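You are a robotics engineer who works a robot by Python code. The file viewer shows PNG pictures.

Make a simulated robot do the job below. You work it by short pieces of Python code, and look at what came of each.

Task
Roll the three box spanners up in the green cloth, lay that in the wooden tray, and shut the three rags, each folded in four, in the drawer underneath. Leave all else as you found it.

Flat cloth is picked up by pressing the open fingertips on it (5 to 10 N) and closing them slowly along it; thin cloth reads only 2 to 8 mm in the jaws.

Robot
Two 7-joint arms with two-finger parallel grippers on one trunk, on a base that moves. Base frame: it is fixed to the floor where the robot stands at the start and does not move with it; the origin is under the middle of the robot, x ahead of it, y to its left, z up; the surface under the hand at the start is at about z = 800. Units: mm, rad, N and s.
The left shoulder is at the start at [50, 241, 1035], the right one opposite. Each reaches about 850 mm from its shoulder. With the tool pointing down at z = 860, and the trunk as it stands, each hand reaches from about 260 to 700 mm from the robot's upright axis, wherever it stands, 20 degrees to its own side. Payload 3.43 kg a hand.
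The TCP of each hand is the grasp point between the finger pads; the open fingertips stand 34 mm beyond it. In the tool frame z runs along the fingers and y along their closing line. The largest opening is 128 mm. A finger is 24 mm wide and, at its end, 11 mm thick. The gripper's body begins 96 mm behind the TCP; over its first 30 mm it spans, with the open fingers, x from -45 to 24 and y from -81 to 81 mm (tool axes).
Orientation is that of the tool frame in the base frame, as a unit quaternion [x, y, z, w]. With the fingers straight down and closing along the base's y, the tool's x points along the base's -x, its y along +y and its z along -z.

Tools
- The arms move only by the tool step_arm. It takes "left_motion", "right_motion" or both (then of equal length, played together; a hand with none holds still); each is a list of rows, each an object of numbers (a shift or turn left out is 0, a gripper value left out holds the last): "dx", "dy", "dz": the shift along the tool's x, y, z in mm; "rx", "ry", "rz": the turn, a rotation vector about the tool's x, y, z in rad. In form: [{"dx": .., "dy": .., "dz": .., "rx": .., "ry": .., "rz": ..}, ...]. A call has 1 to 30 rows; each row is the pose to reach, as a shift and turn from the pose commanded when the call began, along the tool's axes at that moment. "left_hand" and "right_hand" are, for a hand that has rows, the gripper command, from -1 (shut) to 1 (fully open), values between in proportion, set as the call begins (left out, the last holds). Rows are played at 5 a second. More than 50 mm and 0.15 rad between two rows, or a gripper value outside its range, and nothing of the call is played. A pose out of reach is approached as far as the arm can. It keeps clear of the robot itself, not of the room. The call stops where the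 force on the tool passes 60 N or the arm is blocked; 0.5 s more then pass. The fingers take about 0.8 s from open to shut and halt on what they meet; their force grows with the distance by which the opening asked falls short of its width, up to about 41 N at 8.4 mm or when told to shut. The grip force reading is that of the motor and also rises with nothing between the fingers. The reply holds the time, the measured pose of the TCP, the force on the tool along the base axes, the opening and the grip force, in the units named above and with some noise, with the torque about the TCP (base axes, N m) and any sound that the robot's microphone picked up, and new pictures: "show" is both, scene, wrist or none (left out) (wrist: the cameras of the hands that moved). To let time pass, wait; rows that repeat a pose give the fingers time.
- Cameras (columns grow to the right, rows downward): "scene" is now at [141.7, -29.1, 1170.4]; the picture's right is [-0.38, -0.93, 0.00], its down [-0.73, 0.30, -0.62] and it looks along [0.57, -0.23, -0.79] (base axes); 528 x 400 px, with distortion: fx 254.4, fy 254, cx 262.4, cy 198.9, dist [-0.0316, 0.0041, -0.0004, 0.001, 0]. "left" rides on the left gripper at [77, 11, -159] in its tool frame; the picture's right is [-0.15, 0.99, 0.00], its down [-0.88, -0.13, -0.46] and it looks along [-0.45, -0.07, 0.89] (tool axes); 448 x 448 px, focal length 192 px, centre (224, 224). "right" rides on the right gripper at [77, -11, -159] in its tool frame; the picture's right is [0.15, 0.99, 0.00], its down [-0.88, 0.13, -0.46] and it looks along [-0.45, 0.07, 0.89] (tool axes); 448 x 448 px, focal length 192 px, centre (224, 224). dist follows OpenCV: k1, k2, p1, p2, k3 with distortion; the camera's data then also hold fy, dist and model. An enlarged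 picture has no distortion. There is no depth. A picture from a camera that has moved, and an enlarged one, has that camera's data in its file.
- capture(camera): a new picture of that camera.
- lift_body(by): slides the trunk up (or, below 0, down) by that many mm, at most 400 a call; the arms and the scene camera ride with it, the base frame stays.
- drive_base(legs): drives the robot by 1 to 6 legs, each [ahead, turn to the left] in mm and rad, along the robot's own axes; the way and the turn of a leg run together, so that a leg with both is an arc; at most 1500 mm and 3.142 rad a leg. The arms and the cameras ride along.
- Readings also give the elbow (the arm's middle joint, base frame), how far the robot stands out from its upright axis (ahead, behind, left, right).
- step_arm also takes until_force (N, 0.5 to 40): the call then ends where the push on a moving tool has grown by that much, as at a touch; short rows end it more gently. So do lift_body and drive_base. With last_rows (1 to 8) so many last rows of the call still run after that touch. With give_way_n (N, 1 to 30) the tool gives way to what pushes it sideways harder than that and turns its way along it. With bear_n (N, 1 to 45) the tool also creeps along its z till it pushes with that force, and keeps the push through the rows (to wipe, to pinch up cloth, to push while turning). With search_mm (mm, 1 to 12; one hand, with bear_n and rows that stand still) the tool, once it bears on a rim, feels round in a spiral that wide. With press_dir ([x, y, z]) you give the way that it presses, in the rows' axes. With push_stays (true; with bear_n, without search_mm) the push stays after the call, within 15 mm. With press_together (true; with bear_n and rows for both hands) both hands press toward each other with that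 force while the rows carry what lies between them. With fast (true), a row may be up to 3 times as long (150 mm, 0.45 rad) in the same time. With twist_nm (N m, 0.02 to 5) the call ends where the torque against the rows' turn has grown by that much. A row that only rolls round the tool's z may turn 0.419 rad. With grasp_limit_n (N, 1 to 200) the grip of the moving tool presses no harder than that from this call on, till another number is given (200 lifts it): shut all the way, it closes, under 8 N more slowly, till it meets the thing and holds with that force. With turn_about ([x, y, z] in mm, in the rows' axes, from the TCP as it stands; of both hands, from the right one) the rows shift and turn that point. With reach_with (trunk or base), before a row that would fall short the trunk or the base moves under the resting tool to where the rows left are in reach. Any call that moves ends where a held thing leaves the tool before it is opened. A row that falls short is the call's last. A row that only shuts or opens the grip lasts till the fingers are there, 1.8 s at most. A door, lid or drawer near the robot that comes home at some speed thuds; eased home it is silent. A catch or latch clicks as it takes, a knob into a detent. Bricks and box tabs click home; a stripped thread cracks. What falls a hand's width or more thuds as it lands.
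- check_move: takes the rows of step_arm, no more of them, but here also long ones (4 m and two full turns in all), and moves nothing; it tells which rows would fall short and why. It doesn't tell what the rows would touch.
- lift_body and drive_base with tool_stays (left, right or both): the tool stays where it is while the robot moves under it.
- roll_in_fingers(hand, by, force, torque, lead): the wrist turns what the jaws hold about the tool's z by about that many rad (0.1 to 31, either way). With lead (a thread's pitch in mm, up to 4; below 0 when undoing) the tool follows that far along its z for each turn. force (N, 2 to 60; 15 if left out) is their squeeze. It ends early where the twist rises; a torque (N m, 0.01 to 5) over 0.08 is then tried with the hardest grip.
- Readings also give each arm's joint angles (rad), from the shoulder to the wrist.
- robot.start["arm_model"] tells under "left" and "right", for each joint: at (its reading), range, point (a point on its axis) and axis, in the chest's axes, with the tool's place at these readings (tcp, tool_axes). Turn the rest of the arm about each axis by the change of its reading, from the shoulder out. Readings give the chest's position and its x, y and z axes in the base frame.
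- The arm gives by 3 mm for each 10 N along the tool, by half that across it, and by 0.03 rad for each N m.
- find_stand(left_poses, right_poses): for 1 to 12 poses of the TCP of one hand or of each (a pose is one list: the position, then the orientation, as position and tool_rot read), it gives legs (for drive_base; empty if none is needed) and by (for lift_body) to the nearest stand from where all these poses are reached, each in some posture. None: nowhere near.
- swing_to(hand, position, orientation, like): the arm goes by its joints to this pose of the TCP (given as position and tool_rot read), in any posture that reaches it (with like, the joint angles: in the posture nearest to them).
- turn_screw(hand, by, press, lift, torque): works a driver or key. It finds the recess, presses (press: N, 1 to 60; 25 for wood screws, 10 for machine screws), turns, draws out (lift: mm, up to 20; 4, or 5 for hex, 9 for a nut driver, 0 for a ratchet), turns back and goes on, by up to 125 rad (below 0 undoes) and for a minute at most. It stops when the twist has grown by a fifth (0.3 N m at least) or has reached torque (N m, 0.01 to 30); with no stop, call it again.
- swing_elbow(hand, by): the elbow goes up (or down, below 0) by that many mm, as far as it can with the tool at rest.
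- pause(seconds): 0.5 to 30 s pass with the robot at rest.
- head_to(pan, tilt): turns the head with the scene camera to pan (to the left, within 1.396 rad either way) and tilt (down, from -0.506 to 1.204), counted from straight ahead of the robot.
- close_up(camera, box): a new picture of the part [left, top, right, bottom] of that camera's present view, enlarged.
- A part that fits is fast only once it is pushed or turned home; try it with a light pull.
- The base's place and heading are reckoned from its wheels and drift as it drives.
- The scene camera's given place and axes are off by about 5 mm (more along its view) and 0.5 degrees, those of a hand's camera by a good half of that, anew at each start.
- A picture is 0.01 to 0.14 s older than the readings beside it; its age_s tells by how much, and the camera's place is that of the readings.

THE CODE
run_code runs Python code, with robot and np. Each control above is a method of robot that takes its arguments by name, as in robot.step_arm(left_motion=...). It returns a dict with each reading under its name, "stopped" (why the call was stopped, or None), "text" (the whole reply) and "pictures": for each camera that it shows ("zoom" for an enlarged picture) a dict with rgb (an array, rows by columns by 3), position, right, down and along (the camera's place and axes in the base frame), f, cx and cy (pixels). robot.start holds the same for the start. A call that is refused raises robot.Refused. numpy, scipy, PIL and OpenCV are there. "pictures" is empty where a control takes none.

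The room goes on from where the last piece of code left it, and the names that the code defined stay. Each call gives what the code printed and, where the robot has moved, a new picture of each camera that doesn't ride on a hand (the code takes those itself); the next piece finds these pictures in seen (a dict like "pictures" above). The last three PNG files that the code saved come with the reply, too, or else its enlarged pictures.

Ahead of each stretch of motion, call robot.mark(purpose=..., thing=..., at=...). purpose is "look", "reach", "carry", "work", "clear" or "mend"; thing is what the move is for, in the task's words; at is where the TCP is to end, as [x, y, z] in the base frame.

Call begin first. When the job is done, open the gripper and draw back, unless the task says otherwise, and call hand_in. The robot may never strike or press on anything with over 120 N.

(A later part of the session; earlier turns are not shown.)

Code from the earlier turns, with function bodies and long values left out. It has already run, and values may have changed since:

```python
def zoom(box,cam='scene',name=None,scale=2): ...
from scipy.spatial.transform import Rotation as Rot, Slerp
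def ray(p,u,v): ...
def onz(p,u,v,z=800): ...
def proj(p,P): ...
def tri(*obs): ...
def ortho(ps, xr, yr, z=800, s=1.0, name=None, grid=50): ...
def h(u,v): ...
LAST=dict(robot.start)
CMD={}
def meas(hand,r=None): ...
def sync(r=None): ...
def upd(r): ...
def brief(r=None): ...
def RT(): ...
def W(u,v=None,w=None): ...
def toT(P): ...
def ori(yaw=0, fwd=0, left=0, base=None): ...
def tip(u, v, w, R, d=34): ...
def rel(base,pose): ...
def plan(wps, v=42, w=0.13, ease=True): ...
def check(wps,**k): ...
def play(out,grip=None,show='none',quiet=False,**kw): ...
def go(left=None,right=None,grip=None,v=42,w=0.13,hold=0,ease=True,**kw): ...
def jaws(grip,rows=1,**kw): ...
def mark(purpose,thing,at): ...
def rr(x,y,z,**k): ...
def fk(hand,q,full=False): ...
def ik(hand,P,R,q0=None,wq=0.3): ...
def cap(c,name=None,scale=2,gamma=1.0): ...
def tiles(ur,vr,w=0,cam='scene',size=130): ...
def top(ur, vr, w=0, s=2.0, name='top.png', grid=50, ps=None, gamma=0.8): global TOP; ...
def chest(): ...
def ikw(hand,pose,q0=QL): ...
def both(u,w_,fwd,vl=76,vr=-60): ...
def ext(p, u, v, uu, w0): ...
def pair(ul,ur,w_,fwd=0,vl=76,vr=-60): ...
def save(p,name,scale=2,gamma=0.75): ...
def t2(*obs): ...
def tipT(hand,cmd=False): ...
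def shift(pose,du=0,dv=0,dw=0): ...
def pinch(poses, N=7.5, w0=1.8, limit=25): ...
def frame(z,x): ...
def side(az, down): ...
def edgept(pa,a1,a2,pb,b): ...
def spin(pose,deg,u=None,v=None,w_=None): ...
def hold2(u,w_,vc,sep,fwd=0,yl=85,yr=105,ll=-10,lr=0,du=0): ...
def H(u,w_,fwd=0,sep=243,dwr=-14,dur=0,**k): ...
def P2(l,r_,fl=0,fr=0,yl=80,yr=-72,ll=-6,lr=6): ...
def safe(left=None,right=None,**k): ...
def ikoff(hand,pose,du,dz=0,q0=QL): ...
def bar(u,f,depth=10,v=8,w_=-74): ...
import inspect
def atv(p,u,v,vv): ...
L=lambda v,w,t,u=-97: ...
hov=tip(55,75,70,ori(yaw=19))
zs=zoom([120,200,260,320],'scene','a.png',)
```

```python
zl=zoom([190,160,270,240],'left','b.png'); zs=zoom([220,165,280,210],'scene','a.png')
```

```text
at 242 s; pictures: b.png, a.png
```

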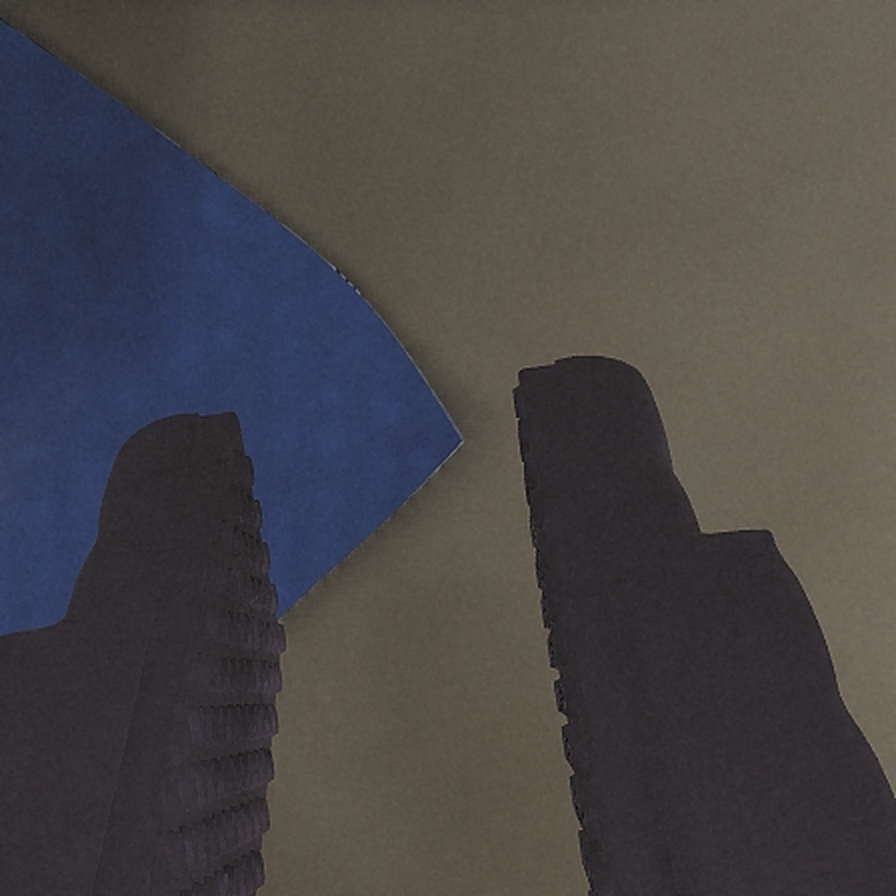

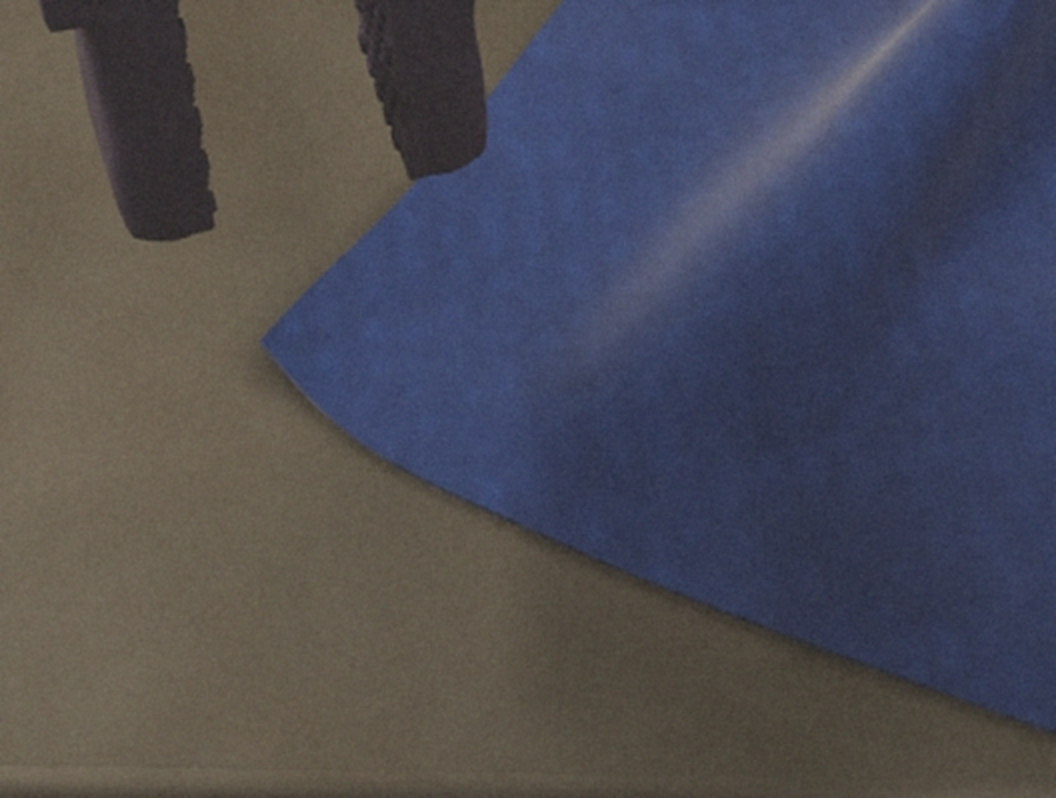

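```python
A,res=t2((zs,262,343),(zl,464,441)); print(A,res)
for w_ in (2,6,10):
    print(w_,toT(onz(zl,*h(464,441),800+w_)).round(1),toT(onz(zs,*h(262,343),800+w_)).round(1))
print([toT(onz(zl,*h(*q),802)).round(1) for q in [(345,275),(150,125),(290,612)]])
print([toT(onz(zs,*h(*q),802)).round(1) for q in [(378,455),(700,605),(412,182),(560,0)]])
```

```text
[66.6 85.5  9. ] [1.9 1.9]
2 [68.8 88.1  2. ] [71.8 84.6  2. ]
6 [67.4 87.7  6. ] [68.9 84.   6. ]
10 [66.1 87.2 10. ] [66.  83.4 10. ]
[array([50.4, 69.5,  2. ]), array([36.6, 43.6,  2. ]), array([96.2, 70. ,  2. ])]
[array([52.8, 66.6,  2. ]), array([28.7, 20.5,  2. ]), array([101.5,  65. ,   2. ]), array([136.8,  44.9,   2. ])]
at 242 s; pictures: none, as the robot has not moved
```

```python
R=ori(yaw=10); pA=tip(69.5,71.5,0,R)
mark('reach','blue rag',pA[0])
r=go(left=[shift(pA,dw=25),shift(pA,dw=5)],v=22,quiet=True)
F0=r['left_contact_force'][2]; print(F0,tipT('left'))
r=go(left=shift(pA,dw=-1.2),v=5,hold=1,quiet=True); print(r['left_contact_force'],tipT('left'))
```

```text
1.5 [69.9 71.5  4.3]
[-1.4, 2.3, 7.0] [70.1 71.4  1.3]
at 244 s; pictures: scene
```

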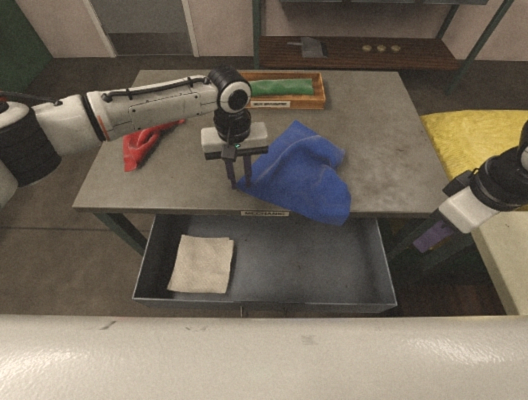

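```python
mark('work','blue rag',pA[0])
CMD['left']=shift(CMD['left'],dw=-0.5)
jaws({'left':13},quiet=True); r=jaws({'left':0})
zl=zoom([190,160,270,240],'left','b.png')
lift=[tip(68,70,60,ori(yaw=15)),tip(55,65,200,ori(yaw=45,left=-10)),tip(30,70,330,ori(yaw=70,left=-20)),tip(20,75,400,ori(yaw=80,left=-25))]
print(check({'left':lift}))
```

```text
t 249.8 stopped None
  left T [70.2 71.1 35.3] F [0.3, 0.5, 5.9] open 2.7 gf 9.1 J [1.32, 0.26, -1.58, 1.26, 1.37, -1.42, 1.16]
  right T [-109.8 -299.8  104.2] F [1.5, 1.6, 0.4] open 18.4 gf 0.1 J [1.72, 1.34, -1.95, 2.28, 1.45, -1.37, 0.45]
every row is in reach
at 250 s; pictures: scene, b.png
```

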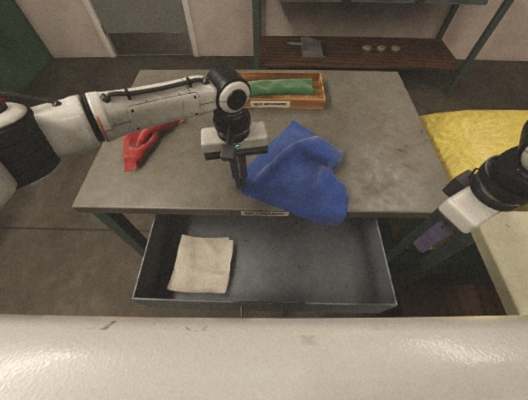

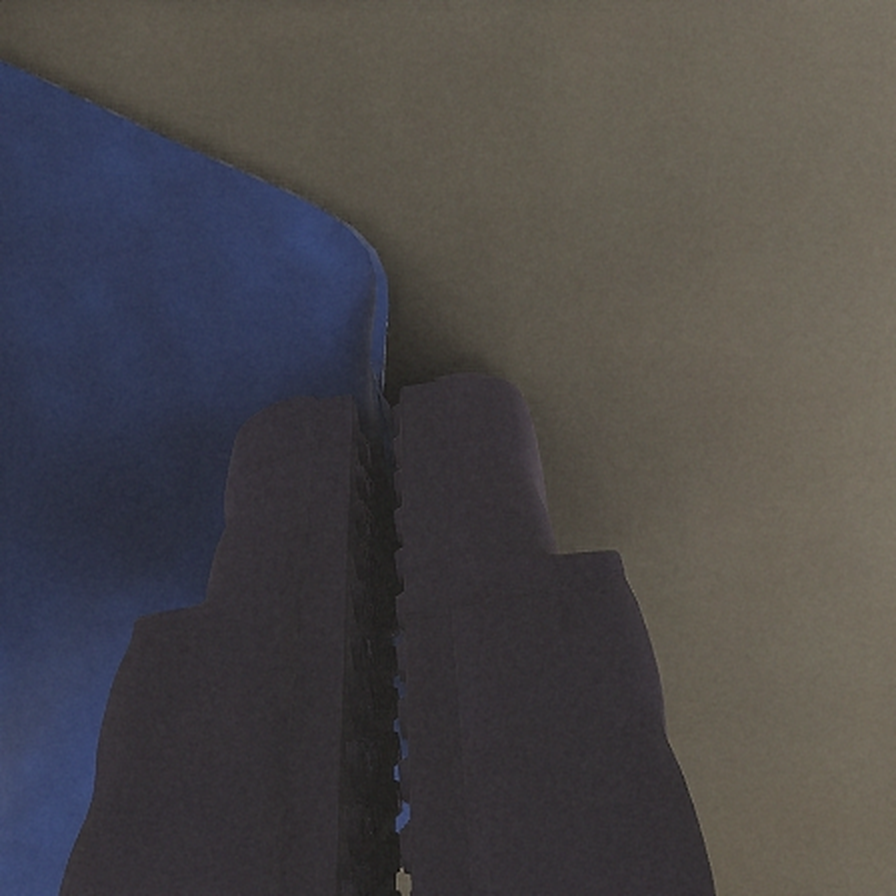

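```python
mark('work','blue rag',lift[-1][0])
rpre=tip(-10,-215,150,side(80,25))
rp=[tip(-90,-285,110,ori(yaw=0,left=15)),tip(-50,-250,135,ori(yaw=-50,left=40)),rpre]
print(check({'right':rp}))
print(LAST['right_joint angles'])
r=go(left=lift[0],v=25)
```

```text
every row is in reach
[1.724, 1.335, -1.946, 2.279, 1.45, -1.374, 0.45]
t 251.1 stopped None
  left T [68.3 70.7 94. ] F [0.1, 1.2, -0.2] open 2.7 gf 8.3 J [1.4, 0.28, -1.52, 1.32, 1.42, -1.54, 1.28]
  right T [-109.5 -299.8  104.1] F [1.3, 1.6, 0.4] open 18.4 gf 0.0 J [1.72, 1.34, -1.95, 2.28, 1.45, -1.37, 0.45]
at 251 s; pictures: scene
```

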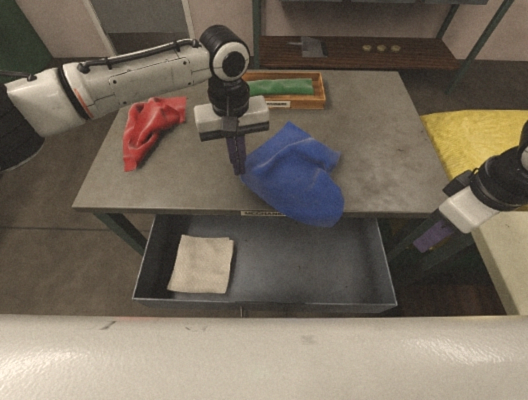

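```python
r=safe(left=lift[1:],right=rp,v=34,w=0.14,grip={'right':40})
import time; time.sleep(1.5)
p=cap('scene','s.png'); zr=cap('right','c.png'); zl=cap('left','b.png')
```

```text
t 255.4 stopped None
  left T [ 21.7  90.7 430.8] F [-0.3, -1.0, -1.7] open 2.4 gf 7.3 J [1.81, 0.49, -1.1, 1.39, 1.96, -1.8, 2.46]
  right T [ -14.9 -245.1  164.1] F [-1.0, -0.8, 3.4] open 40.1 gf 0.0 J [1.47, 1.41, -1.88, 1.75, 2.79, -0.92, 1.38]
at 258 s; pictures: scene, s.png, c.png, b.png
```

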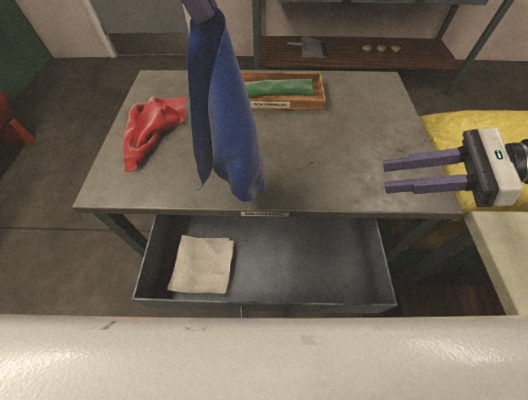

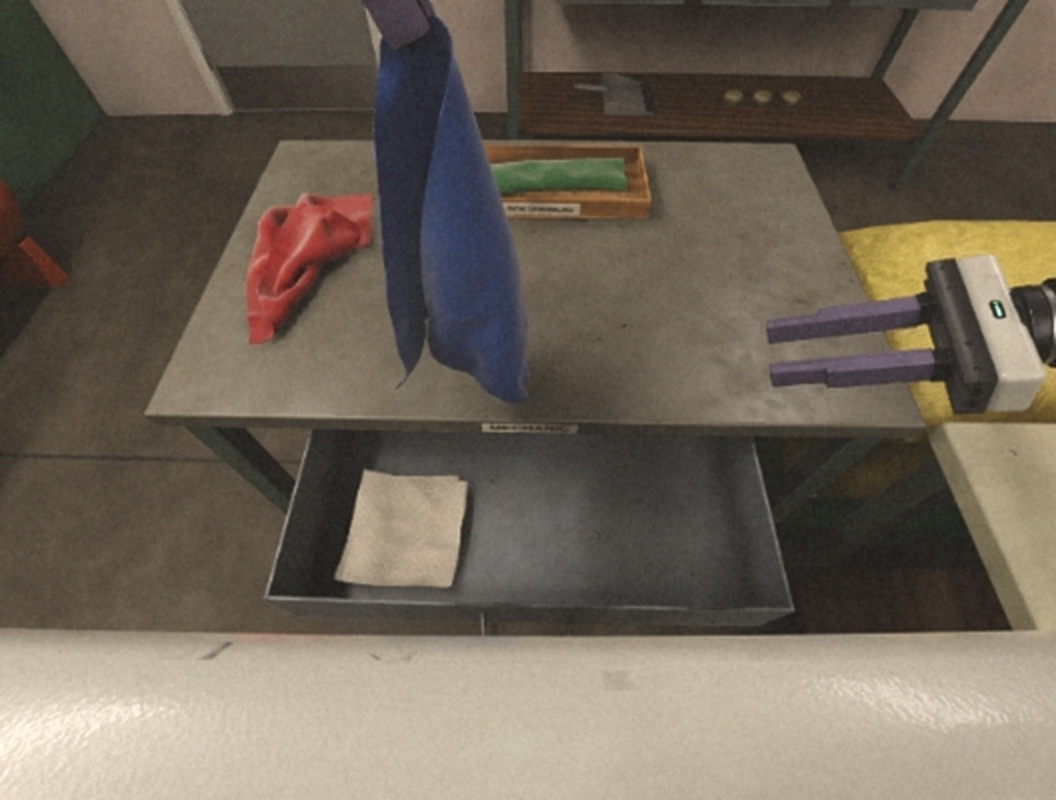

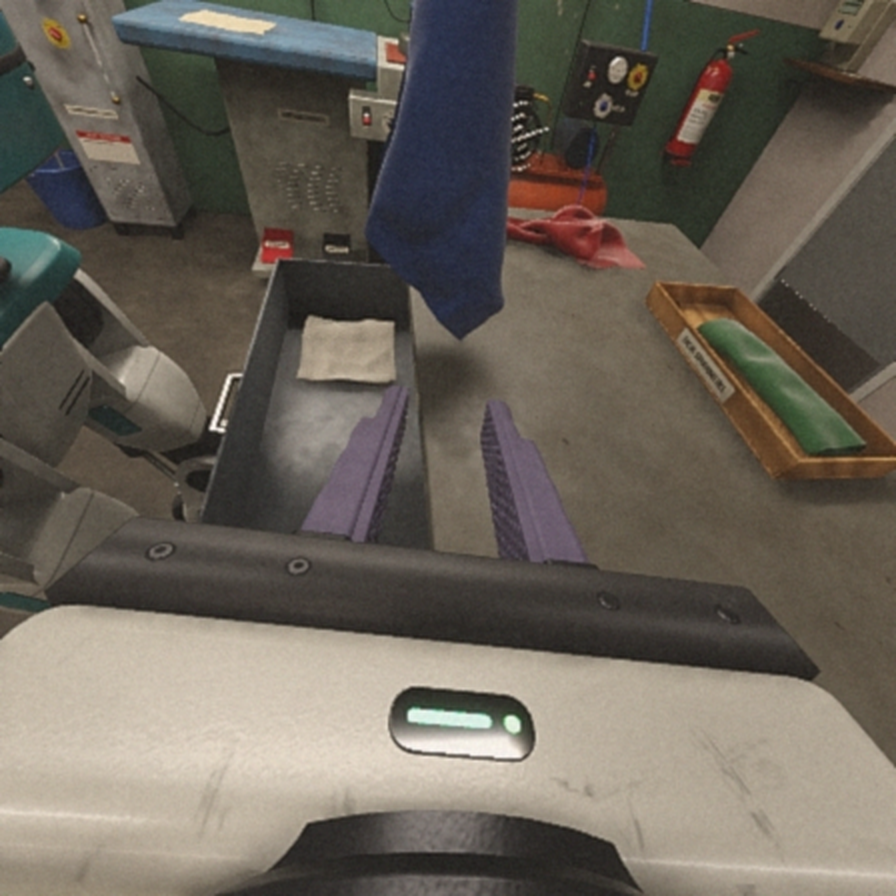

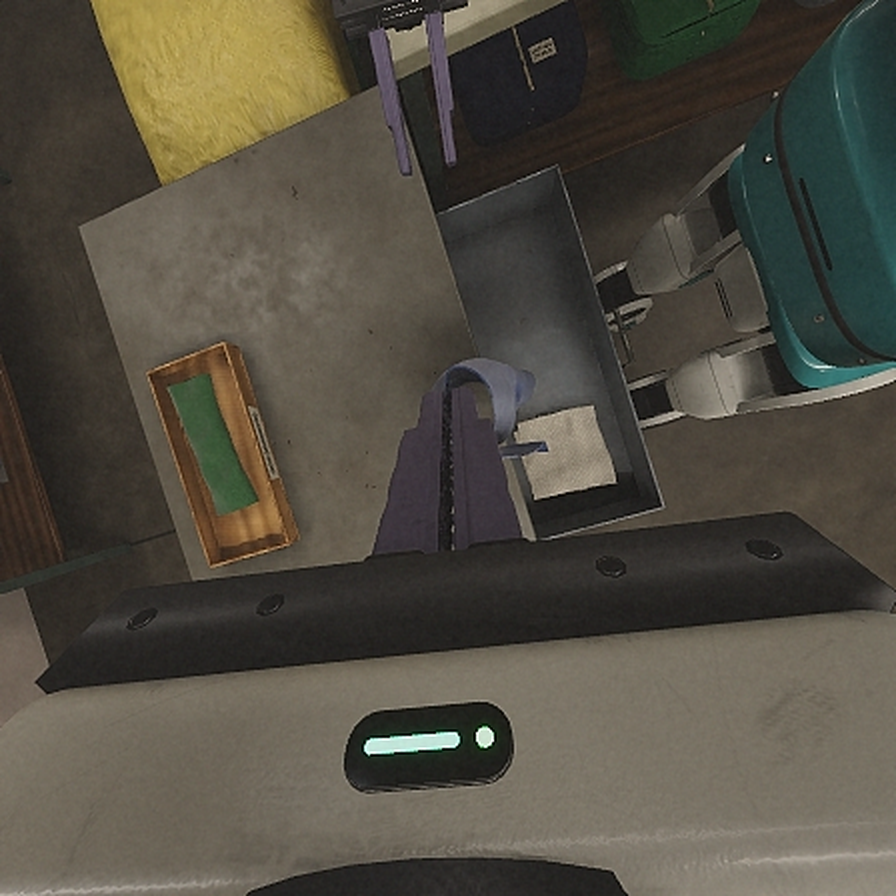

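```python
zs=zoom([160,110,290,220],'scene','a.png'); zl=zoom([205,160,295,250],'left','b.png'); zr=zoom([140,20,300,180],'right','c.png')
save(zs,'a.png',2,0.6); save(zr,'c.png',2,0.6)
```

```text
at 258 s; pictures: b.png, a.png, c.png
```

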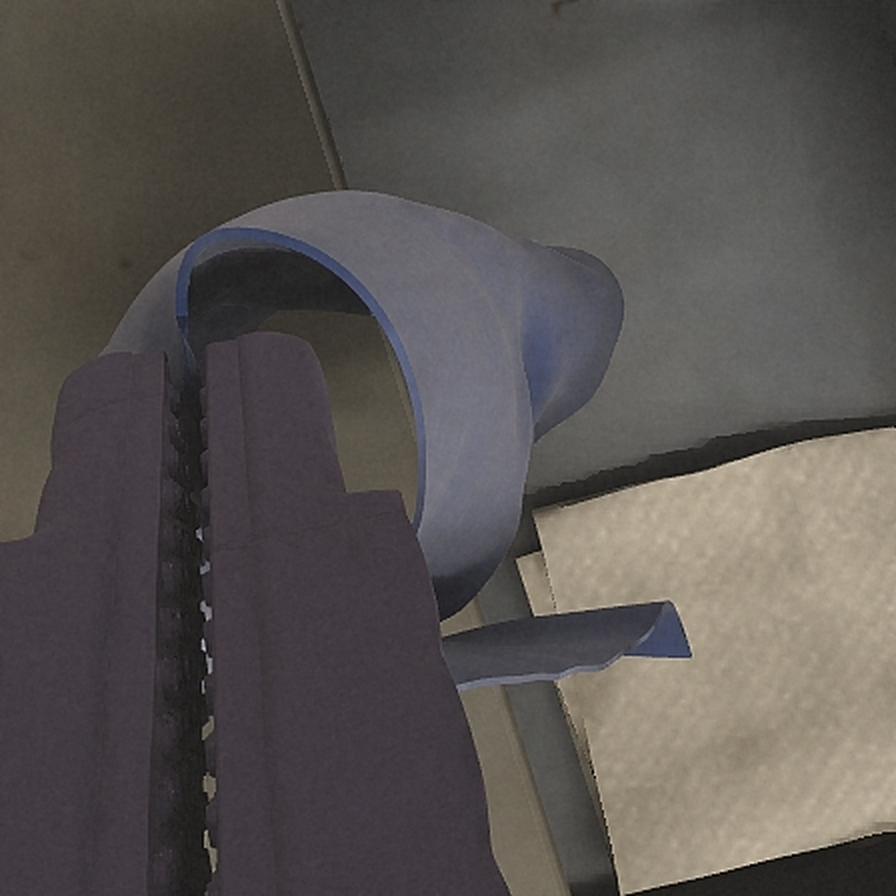

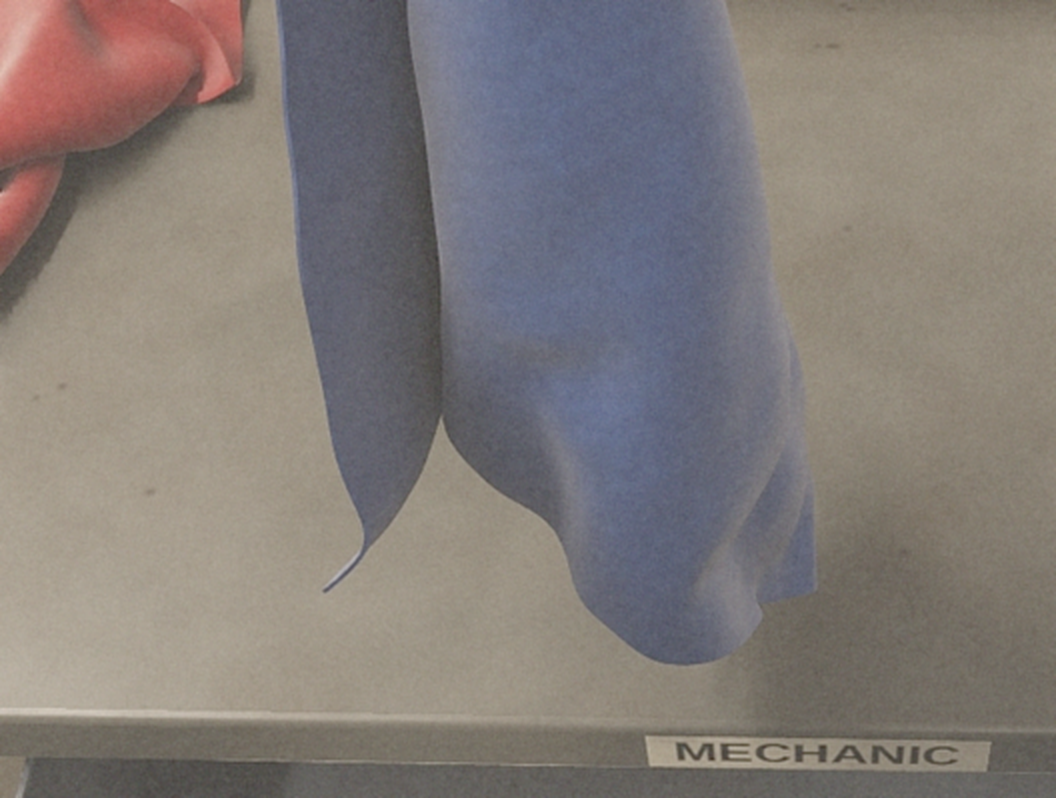

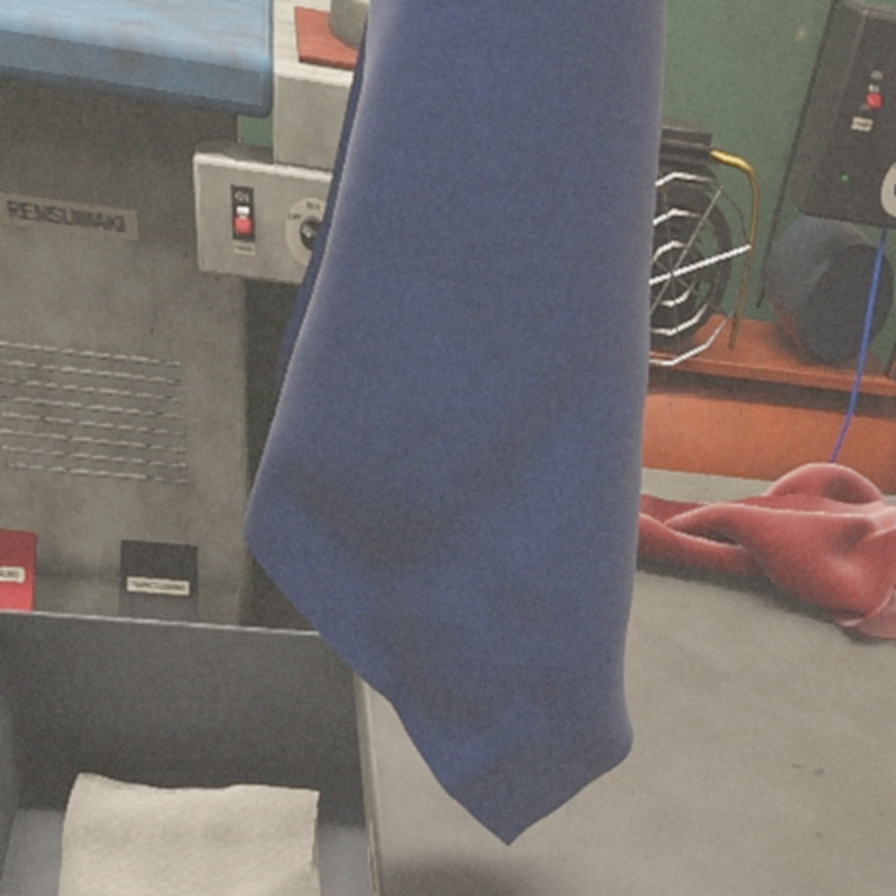

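```python
D,res=t2((zs,324,591),(zl,692,657)); print('D',D,res)
print('bend up',t2((zs,362,522),(zl,625,655)))
print('bend low',t2((zs,366,548),(zl,668,602)))
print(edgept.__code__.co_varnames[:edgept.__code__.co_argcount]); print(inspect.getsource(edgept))
print('C',t2((zr,508,846),(zs,816,590)))
print(tipT('left'))
```

```text
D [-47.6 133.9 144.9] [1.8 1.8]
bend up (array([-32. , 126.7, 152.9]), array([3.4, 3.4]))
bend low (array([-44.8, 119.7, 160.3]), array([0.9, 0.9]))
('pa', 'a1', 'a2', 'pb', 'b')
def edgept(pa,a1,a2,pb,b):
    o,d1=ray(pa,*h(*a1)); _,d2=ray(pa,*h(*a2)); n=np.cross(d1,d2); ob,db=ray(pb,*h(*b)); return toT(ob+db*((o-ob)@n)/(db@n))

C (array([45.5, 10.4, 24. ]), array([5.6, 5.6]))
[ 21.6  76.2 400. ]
at 258 s; pictures: none, as the robot has not moved
```

```python
N=9
sp=[tip(20+10*i/N,75+25*i/N,400,ori(yaw=80-243*i/N,left=-25+10*i/N,fwd=8*i/N)) for i in range(1,N+1)]
rq=[tip(-10+(30*i/N),-215+(75*i/N),150+10*i/N,side(80+22*i/N,25-3*i/N)) for i in range(1,N+1)]
print(check({'left':sp,'right':rq}))
```

```text
left hand would fall short: row 22, 23, 24, 25, 26, 27, 28, 29, 30 (row 22: joint 5, 7 at its end (1 is at the shoulder); short by 1.0 mm and 2.025 rad; another posture of the arm reaches the last pose; with reach_with the robot looks for a place from which the rows are in reach)
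at 258 s; pictures: scene
```

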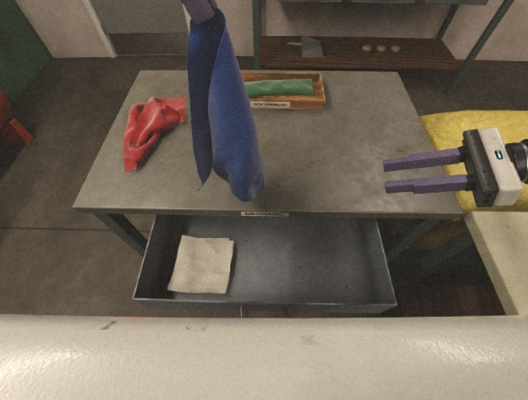

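```python
print(check({'left':sp[:5],'right':rq[:5]}))
q=np.array(LAST['left_joint angles'])
for s_ in sp:
    o=ikw('left',s_,q); print(o); q=np.array(o[0]) if isinstance(o,tuple) else q
```

```text
every row is in reach
(array([ 2. ,  0.5, -1.5,  1.4,  2.2, -1.6,  1.9]), np.float64(0.0011345346065219524), 1.2422224519315346e-05, array([-160.1,  395.5,  521.8]))
(array([ 2. ,  0.5, -1.4,  1.4,  2.1, -1.6,  1.4]), np.float64(0.0011974688110284524), 1.3006139051159192e-05, array([-160.1,  395. ,  522.2]))
(array([ 2. ,  0.5, -1.5,  1.4,  2.1, -1.6,  1. ]), np.float64(0.0012167444594558155), 1.3138389944699046e-05, array([-161.3,  394.8,  524.8]))
(array([ 2.1,  0.5, -1.5,  1.4,  2.1, -1.6,  0.5]), np.float64(0.0012149804953993973), 1.307116549448413e-05, array([-162.9,  394.7,  527.9]))
(array([ 2.1,  0.5, -1.5,  1.4,  2.1, -1.6,  0. ]), np.float64(0.0012089993134936992), 1.2962969115267579e-05, array([-164.6,  394.5,  531.1]))
(array([ 2.1,  0.5, -1.5,  1.4,  2.1, -1.6, -0.4]), np.float64(0.0012026641134608152), 1.2851023011419382e-05, array([-166.3,  394.3,  534.2]))
(array([ 2.1,  0.5, -1.5,  1.5,  2.1, -1.6, -0.9]), np.float64(0.0011986369779837568), 1.2759488831323369e-05, array([-167.9,  394.1,  537.2]))
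(array([ 2.1,  0.5, -1.5,  1.5,  2.1, -1.6, -1.4]), np.float64(0.0012111617855738528), 1.2824250261736049e-05, array([-169.2,  393.8,  539.5]))
(array([ 2.1,  0.5, -1.5,  1.5,  2. , -1.6, -1.8]), np.float64(0.0012881088031054195), 1.3473732851663694e-05, array([-169.6,  393.5,  540.4]))
at 258 s; pictures: scene
```

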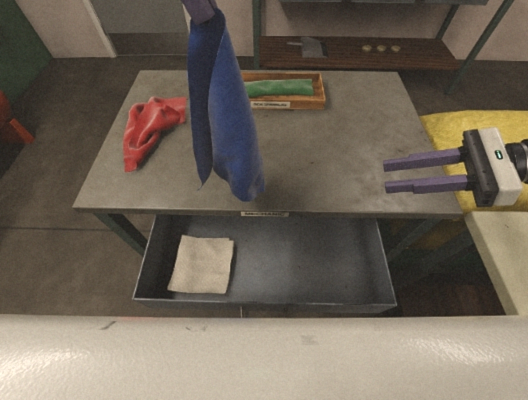

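```python
mark('work','blue rag',sp[-1][0])
out=plan({'left':sp,'right':rq},42,0.135,True); print(len(out['left']))
assert len(out['left'])>30
r=play(out)
time.sleep(1.5)
p=cap('scene','s.png'); zr=cap('right','c.png'); zl=cap('left','b.png')
```

```text
33
t 265.8 stopped None
  left T [ 26.  110.5 432.5] F [0.7, 0.7, -1.9] open 2.4 gf 6.9 J [1.9, 0.5, -1.18, 1.47, 1.85, -1.83, -1.77]
  right T [  26.4 -170.9  172.6] F [-1.2, 0.4, 1.4] open 40.1 gf 0.1 J [1.14, 0.97, -1.35, 1.34, 2.59, -1.34, 1.46]
at 268 s; pictures: scene, s.png, c.png, b.png
```

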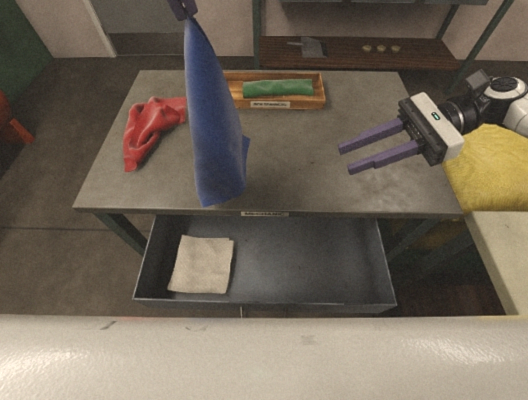

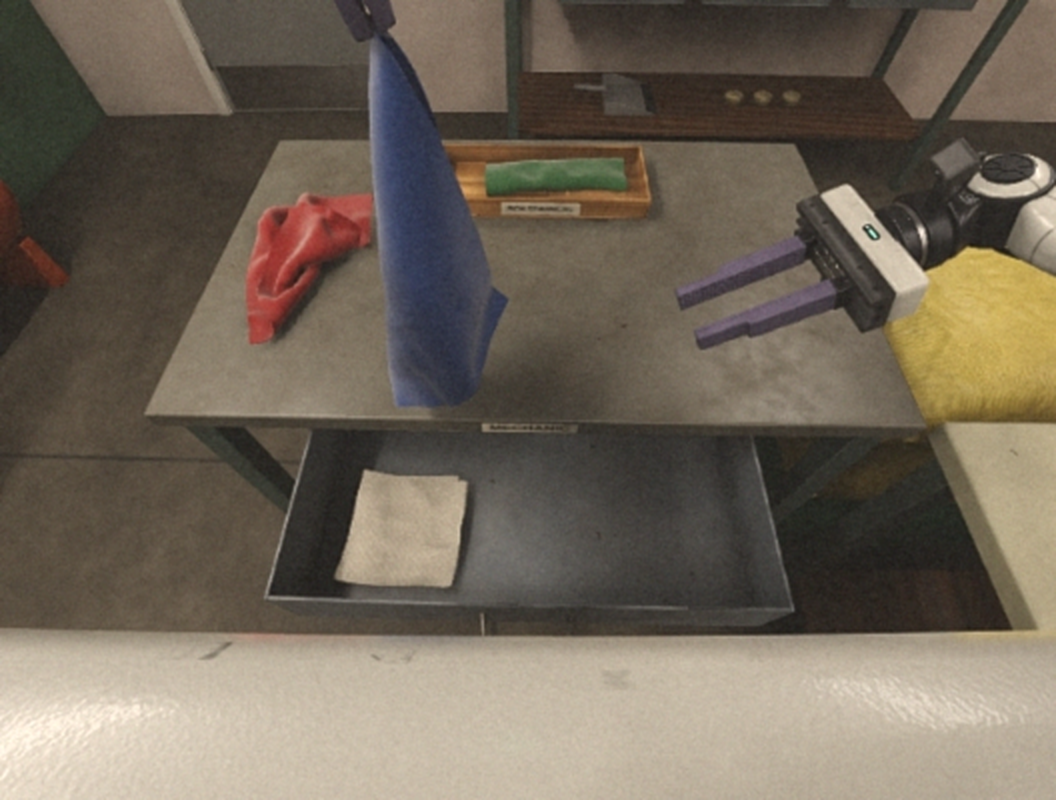

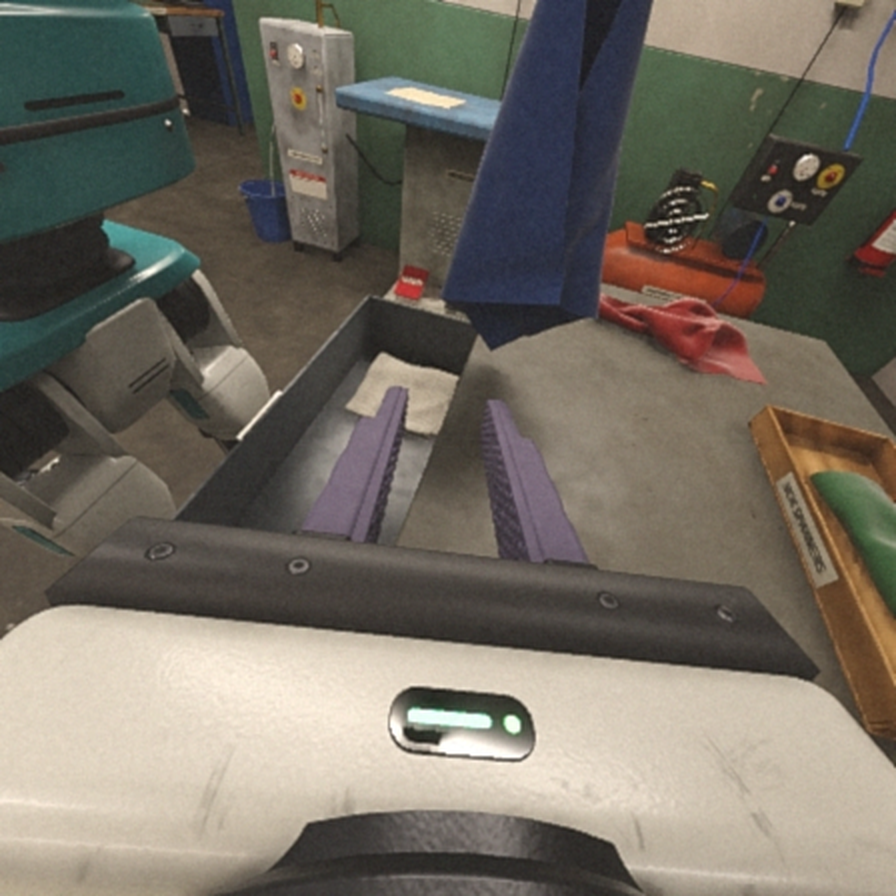

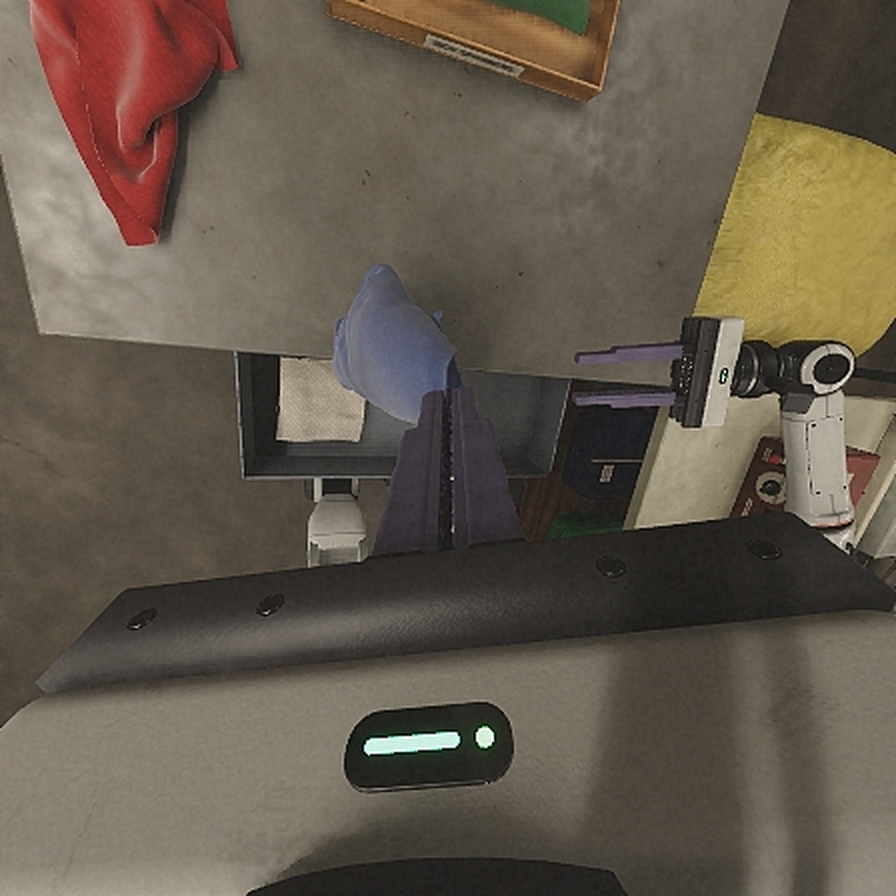

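```python
zs=zoom([180,110,290,210],'scene',None); zl=zoom([160,120,250,210],'left',None); zr=zoom([210,70,330,190],'right',None)
save(zs,'a.png',2,0.6); save(zl,'b.png',2,0.7); save(zr,'c.png',2,0.55)
```

```text
at 270 s; pictures: a.png, b.png, c.png
```

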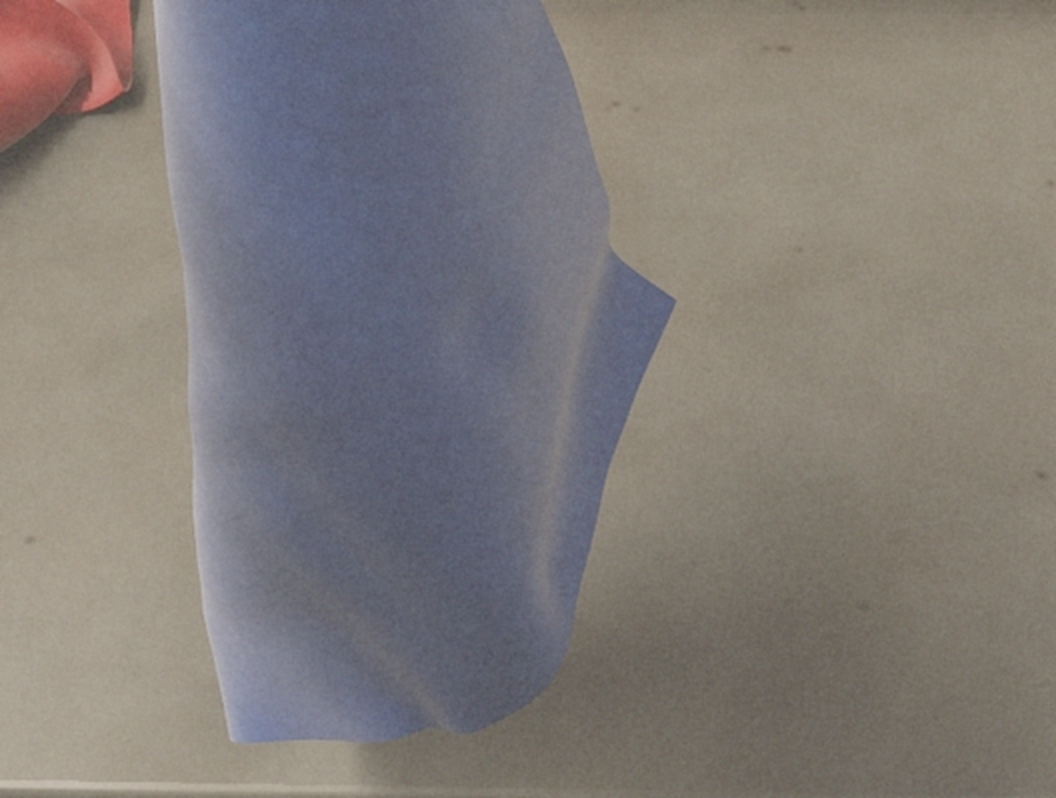

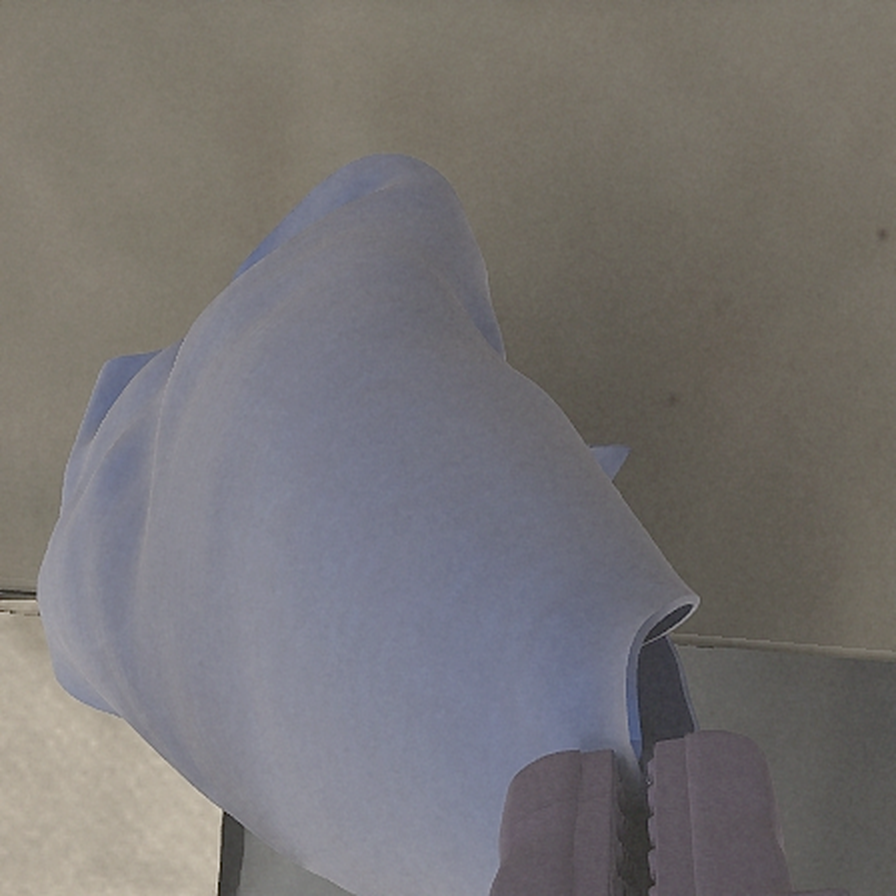

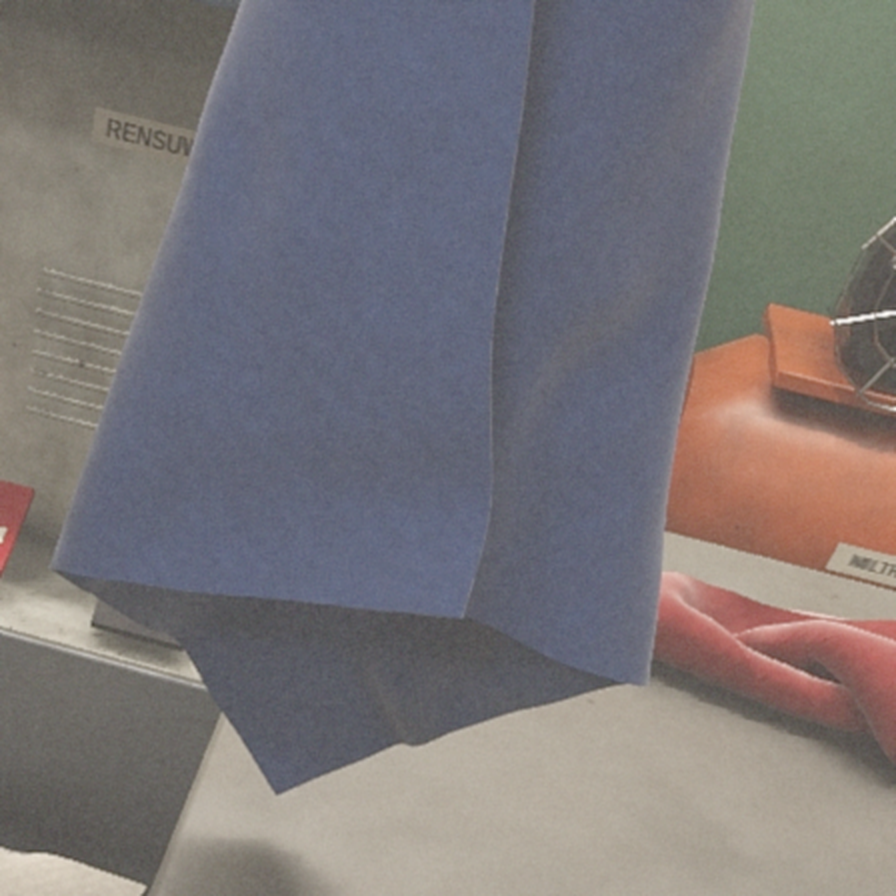

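```python
print('D',t2((zs,676,300),(zl,630,447),(zr,465,617)))
print('edge up', edgept(zr,(492,500),(482,560),zs,(611,247)), edgept(zr,(492,500),(494,350),zs,(608,200)), edgept(zr,(500,280),(530,20),zs,(570,70)))
print('bottom edge', [edgept(zr,(465,617),(58,570),zs,q).round(0) for q in [(640,385),(605,480),(580,600),(555,680)]])
print('far fold bottom',t2((zl,385,155),(zr,650,684)))
print('C',t2((zs,232,741),(zr,278,794)))
print('B side',t2((zl,503,355),(zr,500,635)))
```

```text
D (array([ 63.5,  33.6, 147.4]), array([1.5, 1.2, 1.1]))
edge up [ 62.1  48.8 165. ] [ 55.5  47.9 186.7] [ 42.9  52.4 235.3]
bottom edge [array([ 38.,  41., 141.]), array([ 14.,  49., 134.]), array([-18.,  54., 127.]), array([-38.,  59., 121.])]
far fold bottom (array([120. ,  90.2, 116.9]), array([0.2, 0.2]))
C (array([ 26.2, 176.5,  -7.1]), array([4.5, 4.5]))
B side (array([ 78. ,  62.3, 132.7]), array([3., 3.]))
at 270 s; pictures: none, as the robot has not moved
```

```python
l2=[spin(CMD['left'],-20),spin(CMD['left'],-40)]
Rg=side(112,8)*Rot.from_euler('z',0,degrees=True)
print(RT().inv().apply(Rg.apply([0,1,0])))
for a in (-20,20): print(a,RT().inv().apply((Rg*Rot.from_euler('z',a,degrees=True)).apply([0,1,0])))
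```

```text
[0.9 0.4 0. ]
-20 [0.9 0.4 0.3]
20 [ 0.9  0.3 -0.3]
at 270 s; pictures: none, as the robot has not moved
```

```python
Rg=side(112,8)*Rot.from_euler('z',18,degrees=True)
zT=RT().inv().apply(Rg.apply([0,0,1])); yT=RT().inv().apply(Rg.apply([0,1,0]))
Dp=np.array([12.6,28.5,147]); pre=tip(*(Dp-40*zT+3*yT+[0,0,6]),Rg)
mark('reach','blue rag',pre[0])
r=safe(left=l2,right=pre,v=24,w=0.09,grip={'right':26})
time.sleep(2)
zs=zoom([200,120,310,220],'scene',None); zl=zoom([160,120,250,210],'left',None); zr=zoom([180,120,280,220],'right',None)
save(zs,'a.png',2,0.6); save(zl,'b.png',2,0.7); save(zr,'c.png',2,0.55)
```

```text
Traceback (most recent call last):
  File "code82", line 6, in safe
    t=check(wps)
  File "code6", line 59, in check
    out=plan(wps,**k); N=len(next(iter(out.values())))
  File "code6", line 39, in plan
    dur=[max(max(np.linalg.norm(P[hd][i+1][0]-P[hd][i][0])/vs[i],(P[hd][i][1].inv()*P[hd][i+1][1]).magnitude()/w) for hd in hs)+1e-3 for i in range(n)]
         ~~~^^^^^^^^^^^^^^^^^^^^^^^^^^^^^^^^^^^^^^^^^^^^^^^^^^^^^^^^^^^^^^^^^^^^^^^^^^^^^^^^^^^^^^^^^^^^^^^^^^^^^^^^^^^^^^^^^^^
  File "code6", line 39, in <genexpr>
    dur=[max(max(np.linalg.norm(P[hd][i+1][0]-P[hd][i][0])/vs[i],(P[hd][i][1].inv()*P[hd][i+1][1]).magnitude()/w) for hd in hs)+1e-3 for i in range(n)]
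                                ~~~~~^^^^^
IndexError: list index out of range
at 270 s; pictures: none, as the robot has not moved
```

```python
r=safe(left=l2[-1],right=pre,v=24,w=0.09,grip={'right':26})
time.sleep(2)
zs=zoom([200,120,310,220],'scene',None); zl=zoom([160,120,250,210],'left',None); zr=zoom([180,120,280,220],'right',None)
save(zs,'a.png',2,0.6); save(zl,'b.png',2,0.7); save(zr,'c.png',2,0.55)
```

```text
t 272.0 stopped None
  left T [ 33.4 111.2 432.2] F [-0.7, 0.4, -0.2] open 2.4 gf 7.8 J [1.92, 0.42, -1.25, 1.21, 1.99, -1.92, -2.57]
  right T [ 43.1 -38.5 162.9] F [-0.7, -1.8, 2.8] open 26.2 gf 0.1 J [1.0, 0.5, -1.13, 0.98, 2.52, -1.5, 1.74]
at 274 s; pictures: scene, a.png, b.png, c.png
```

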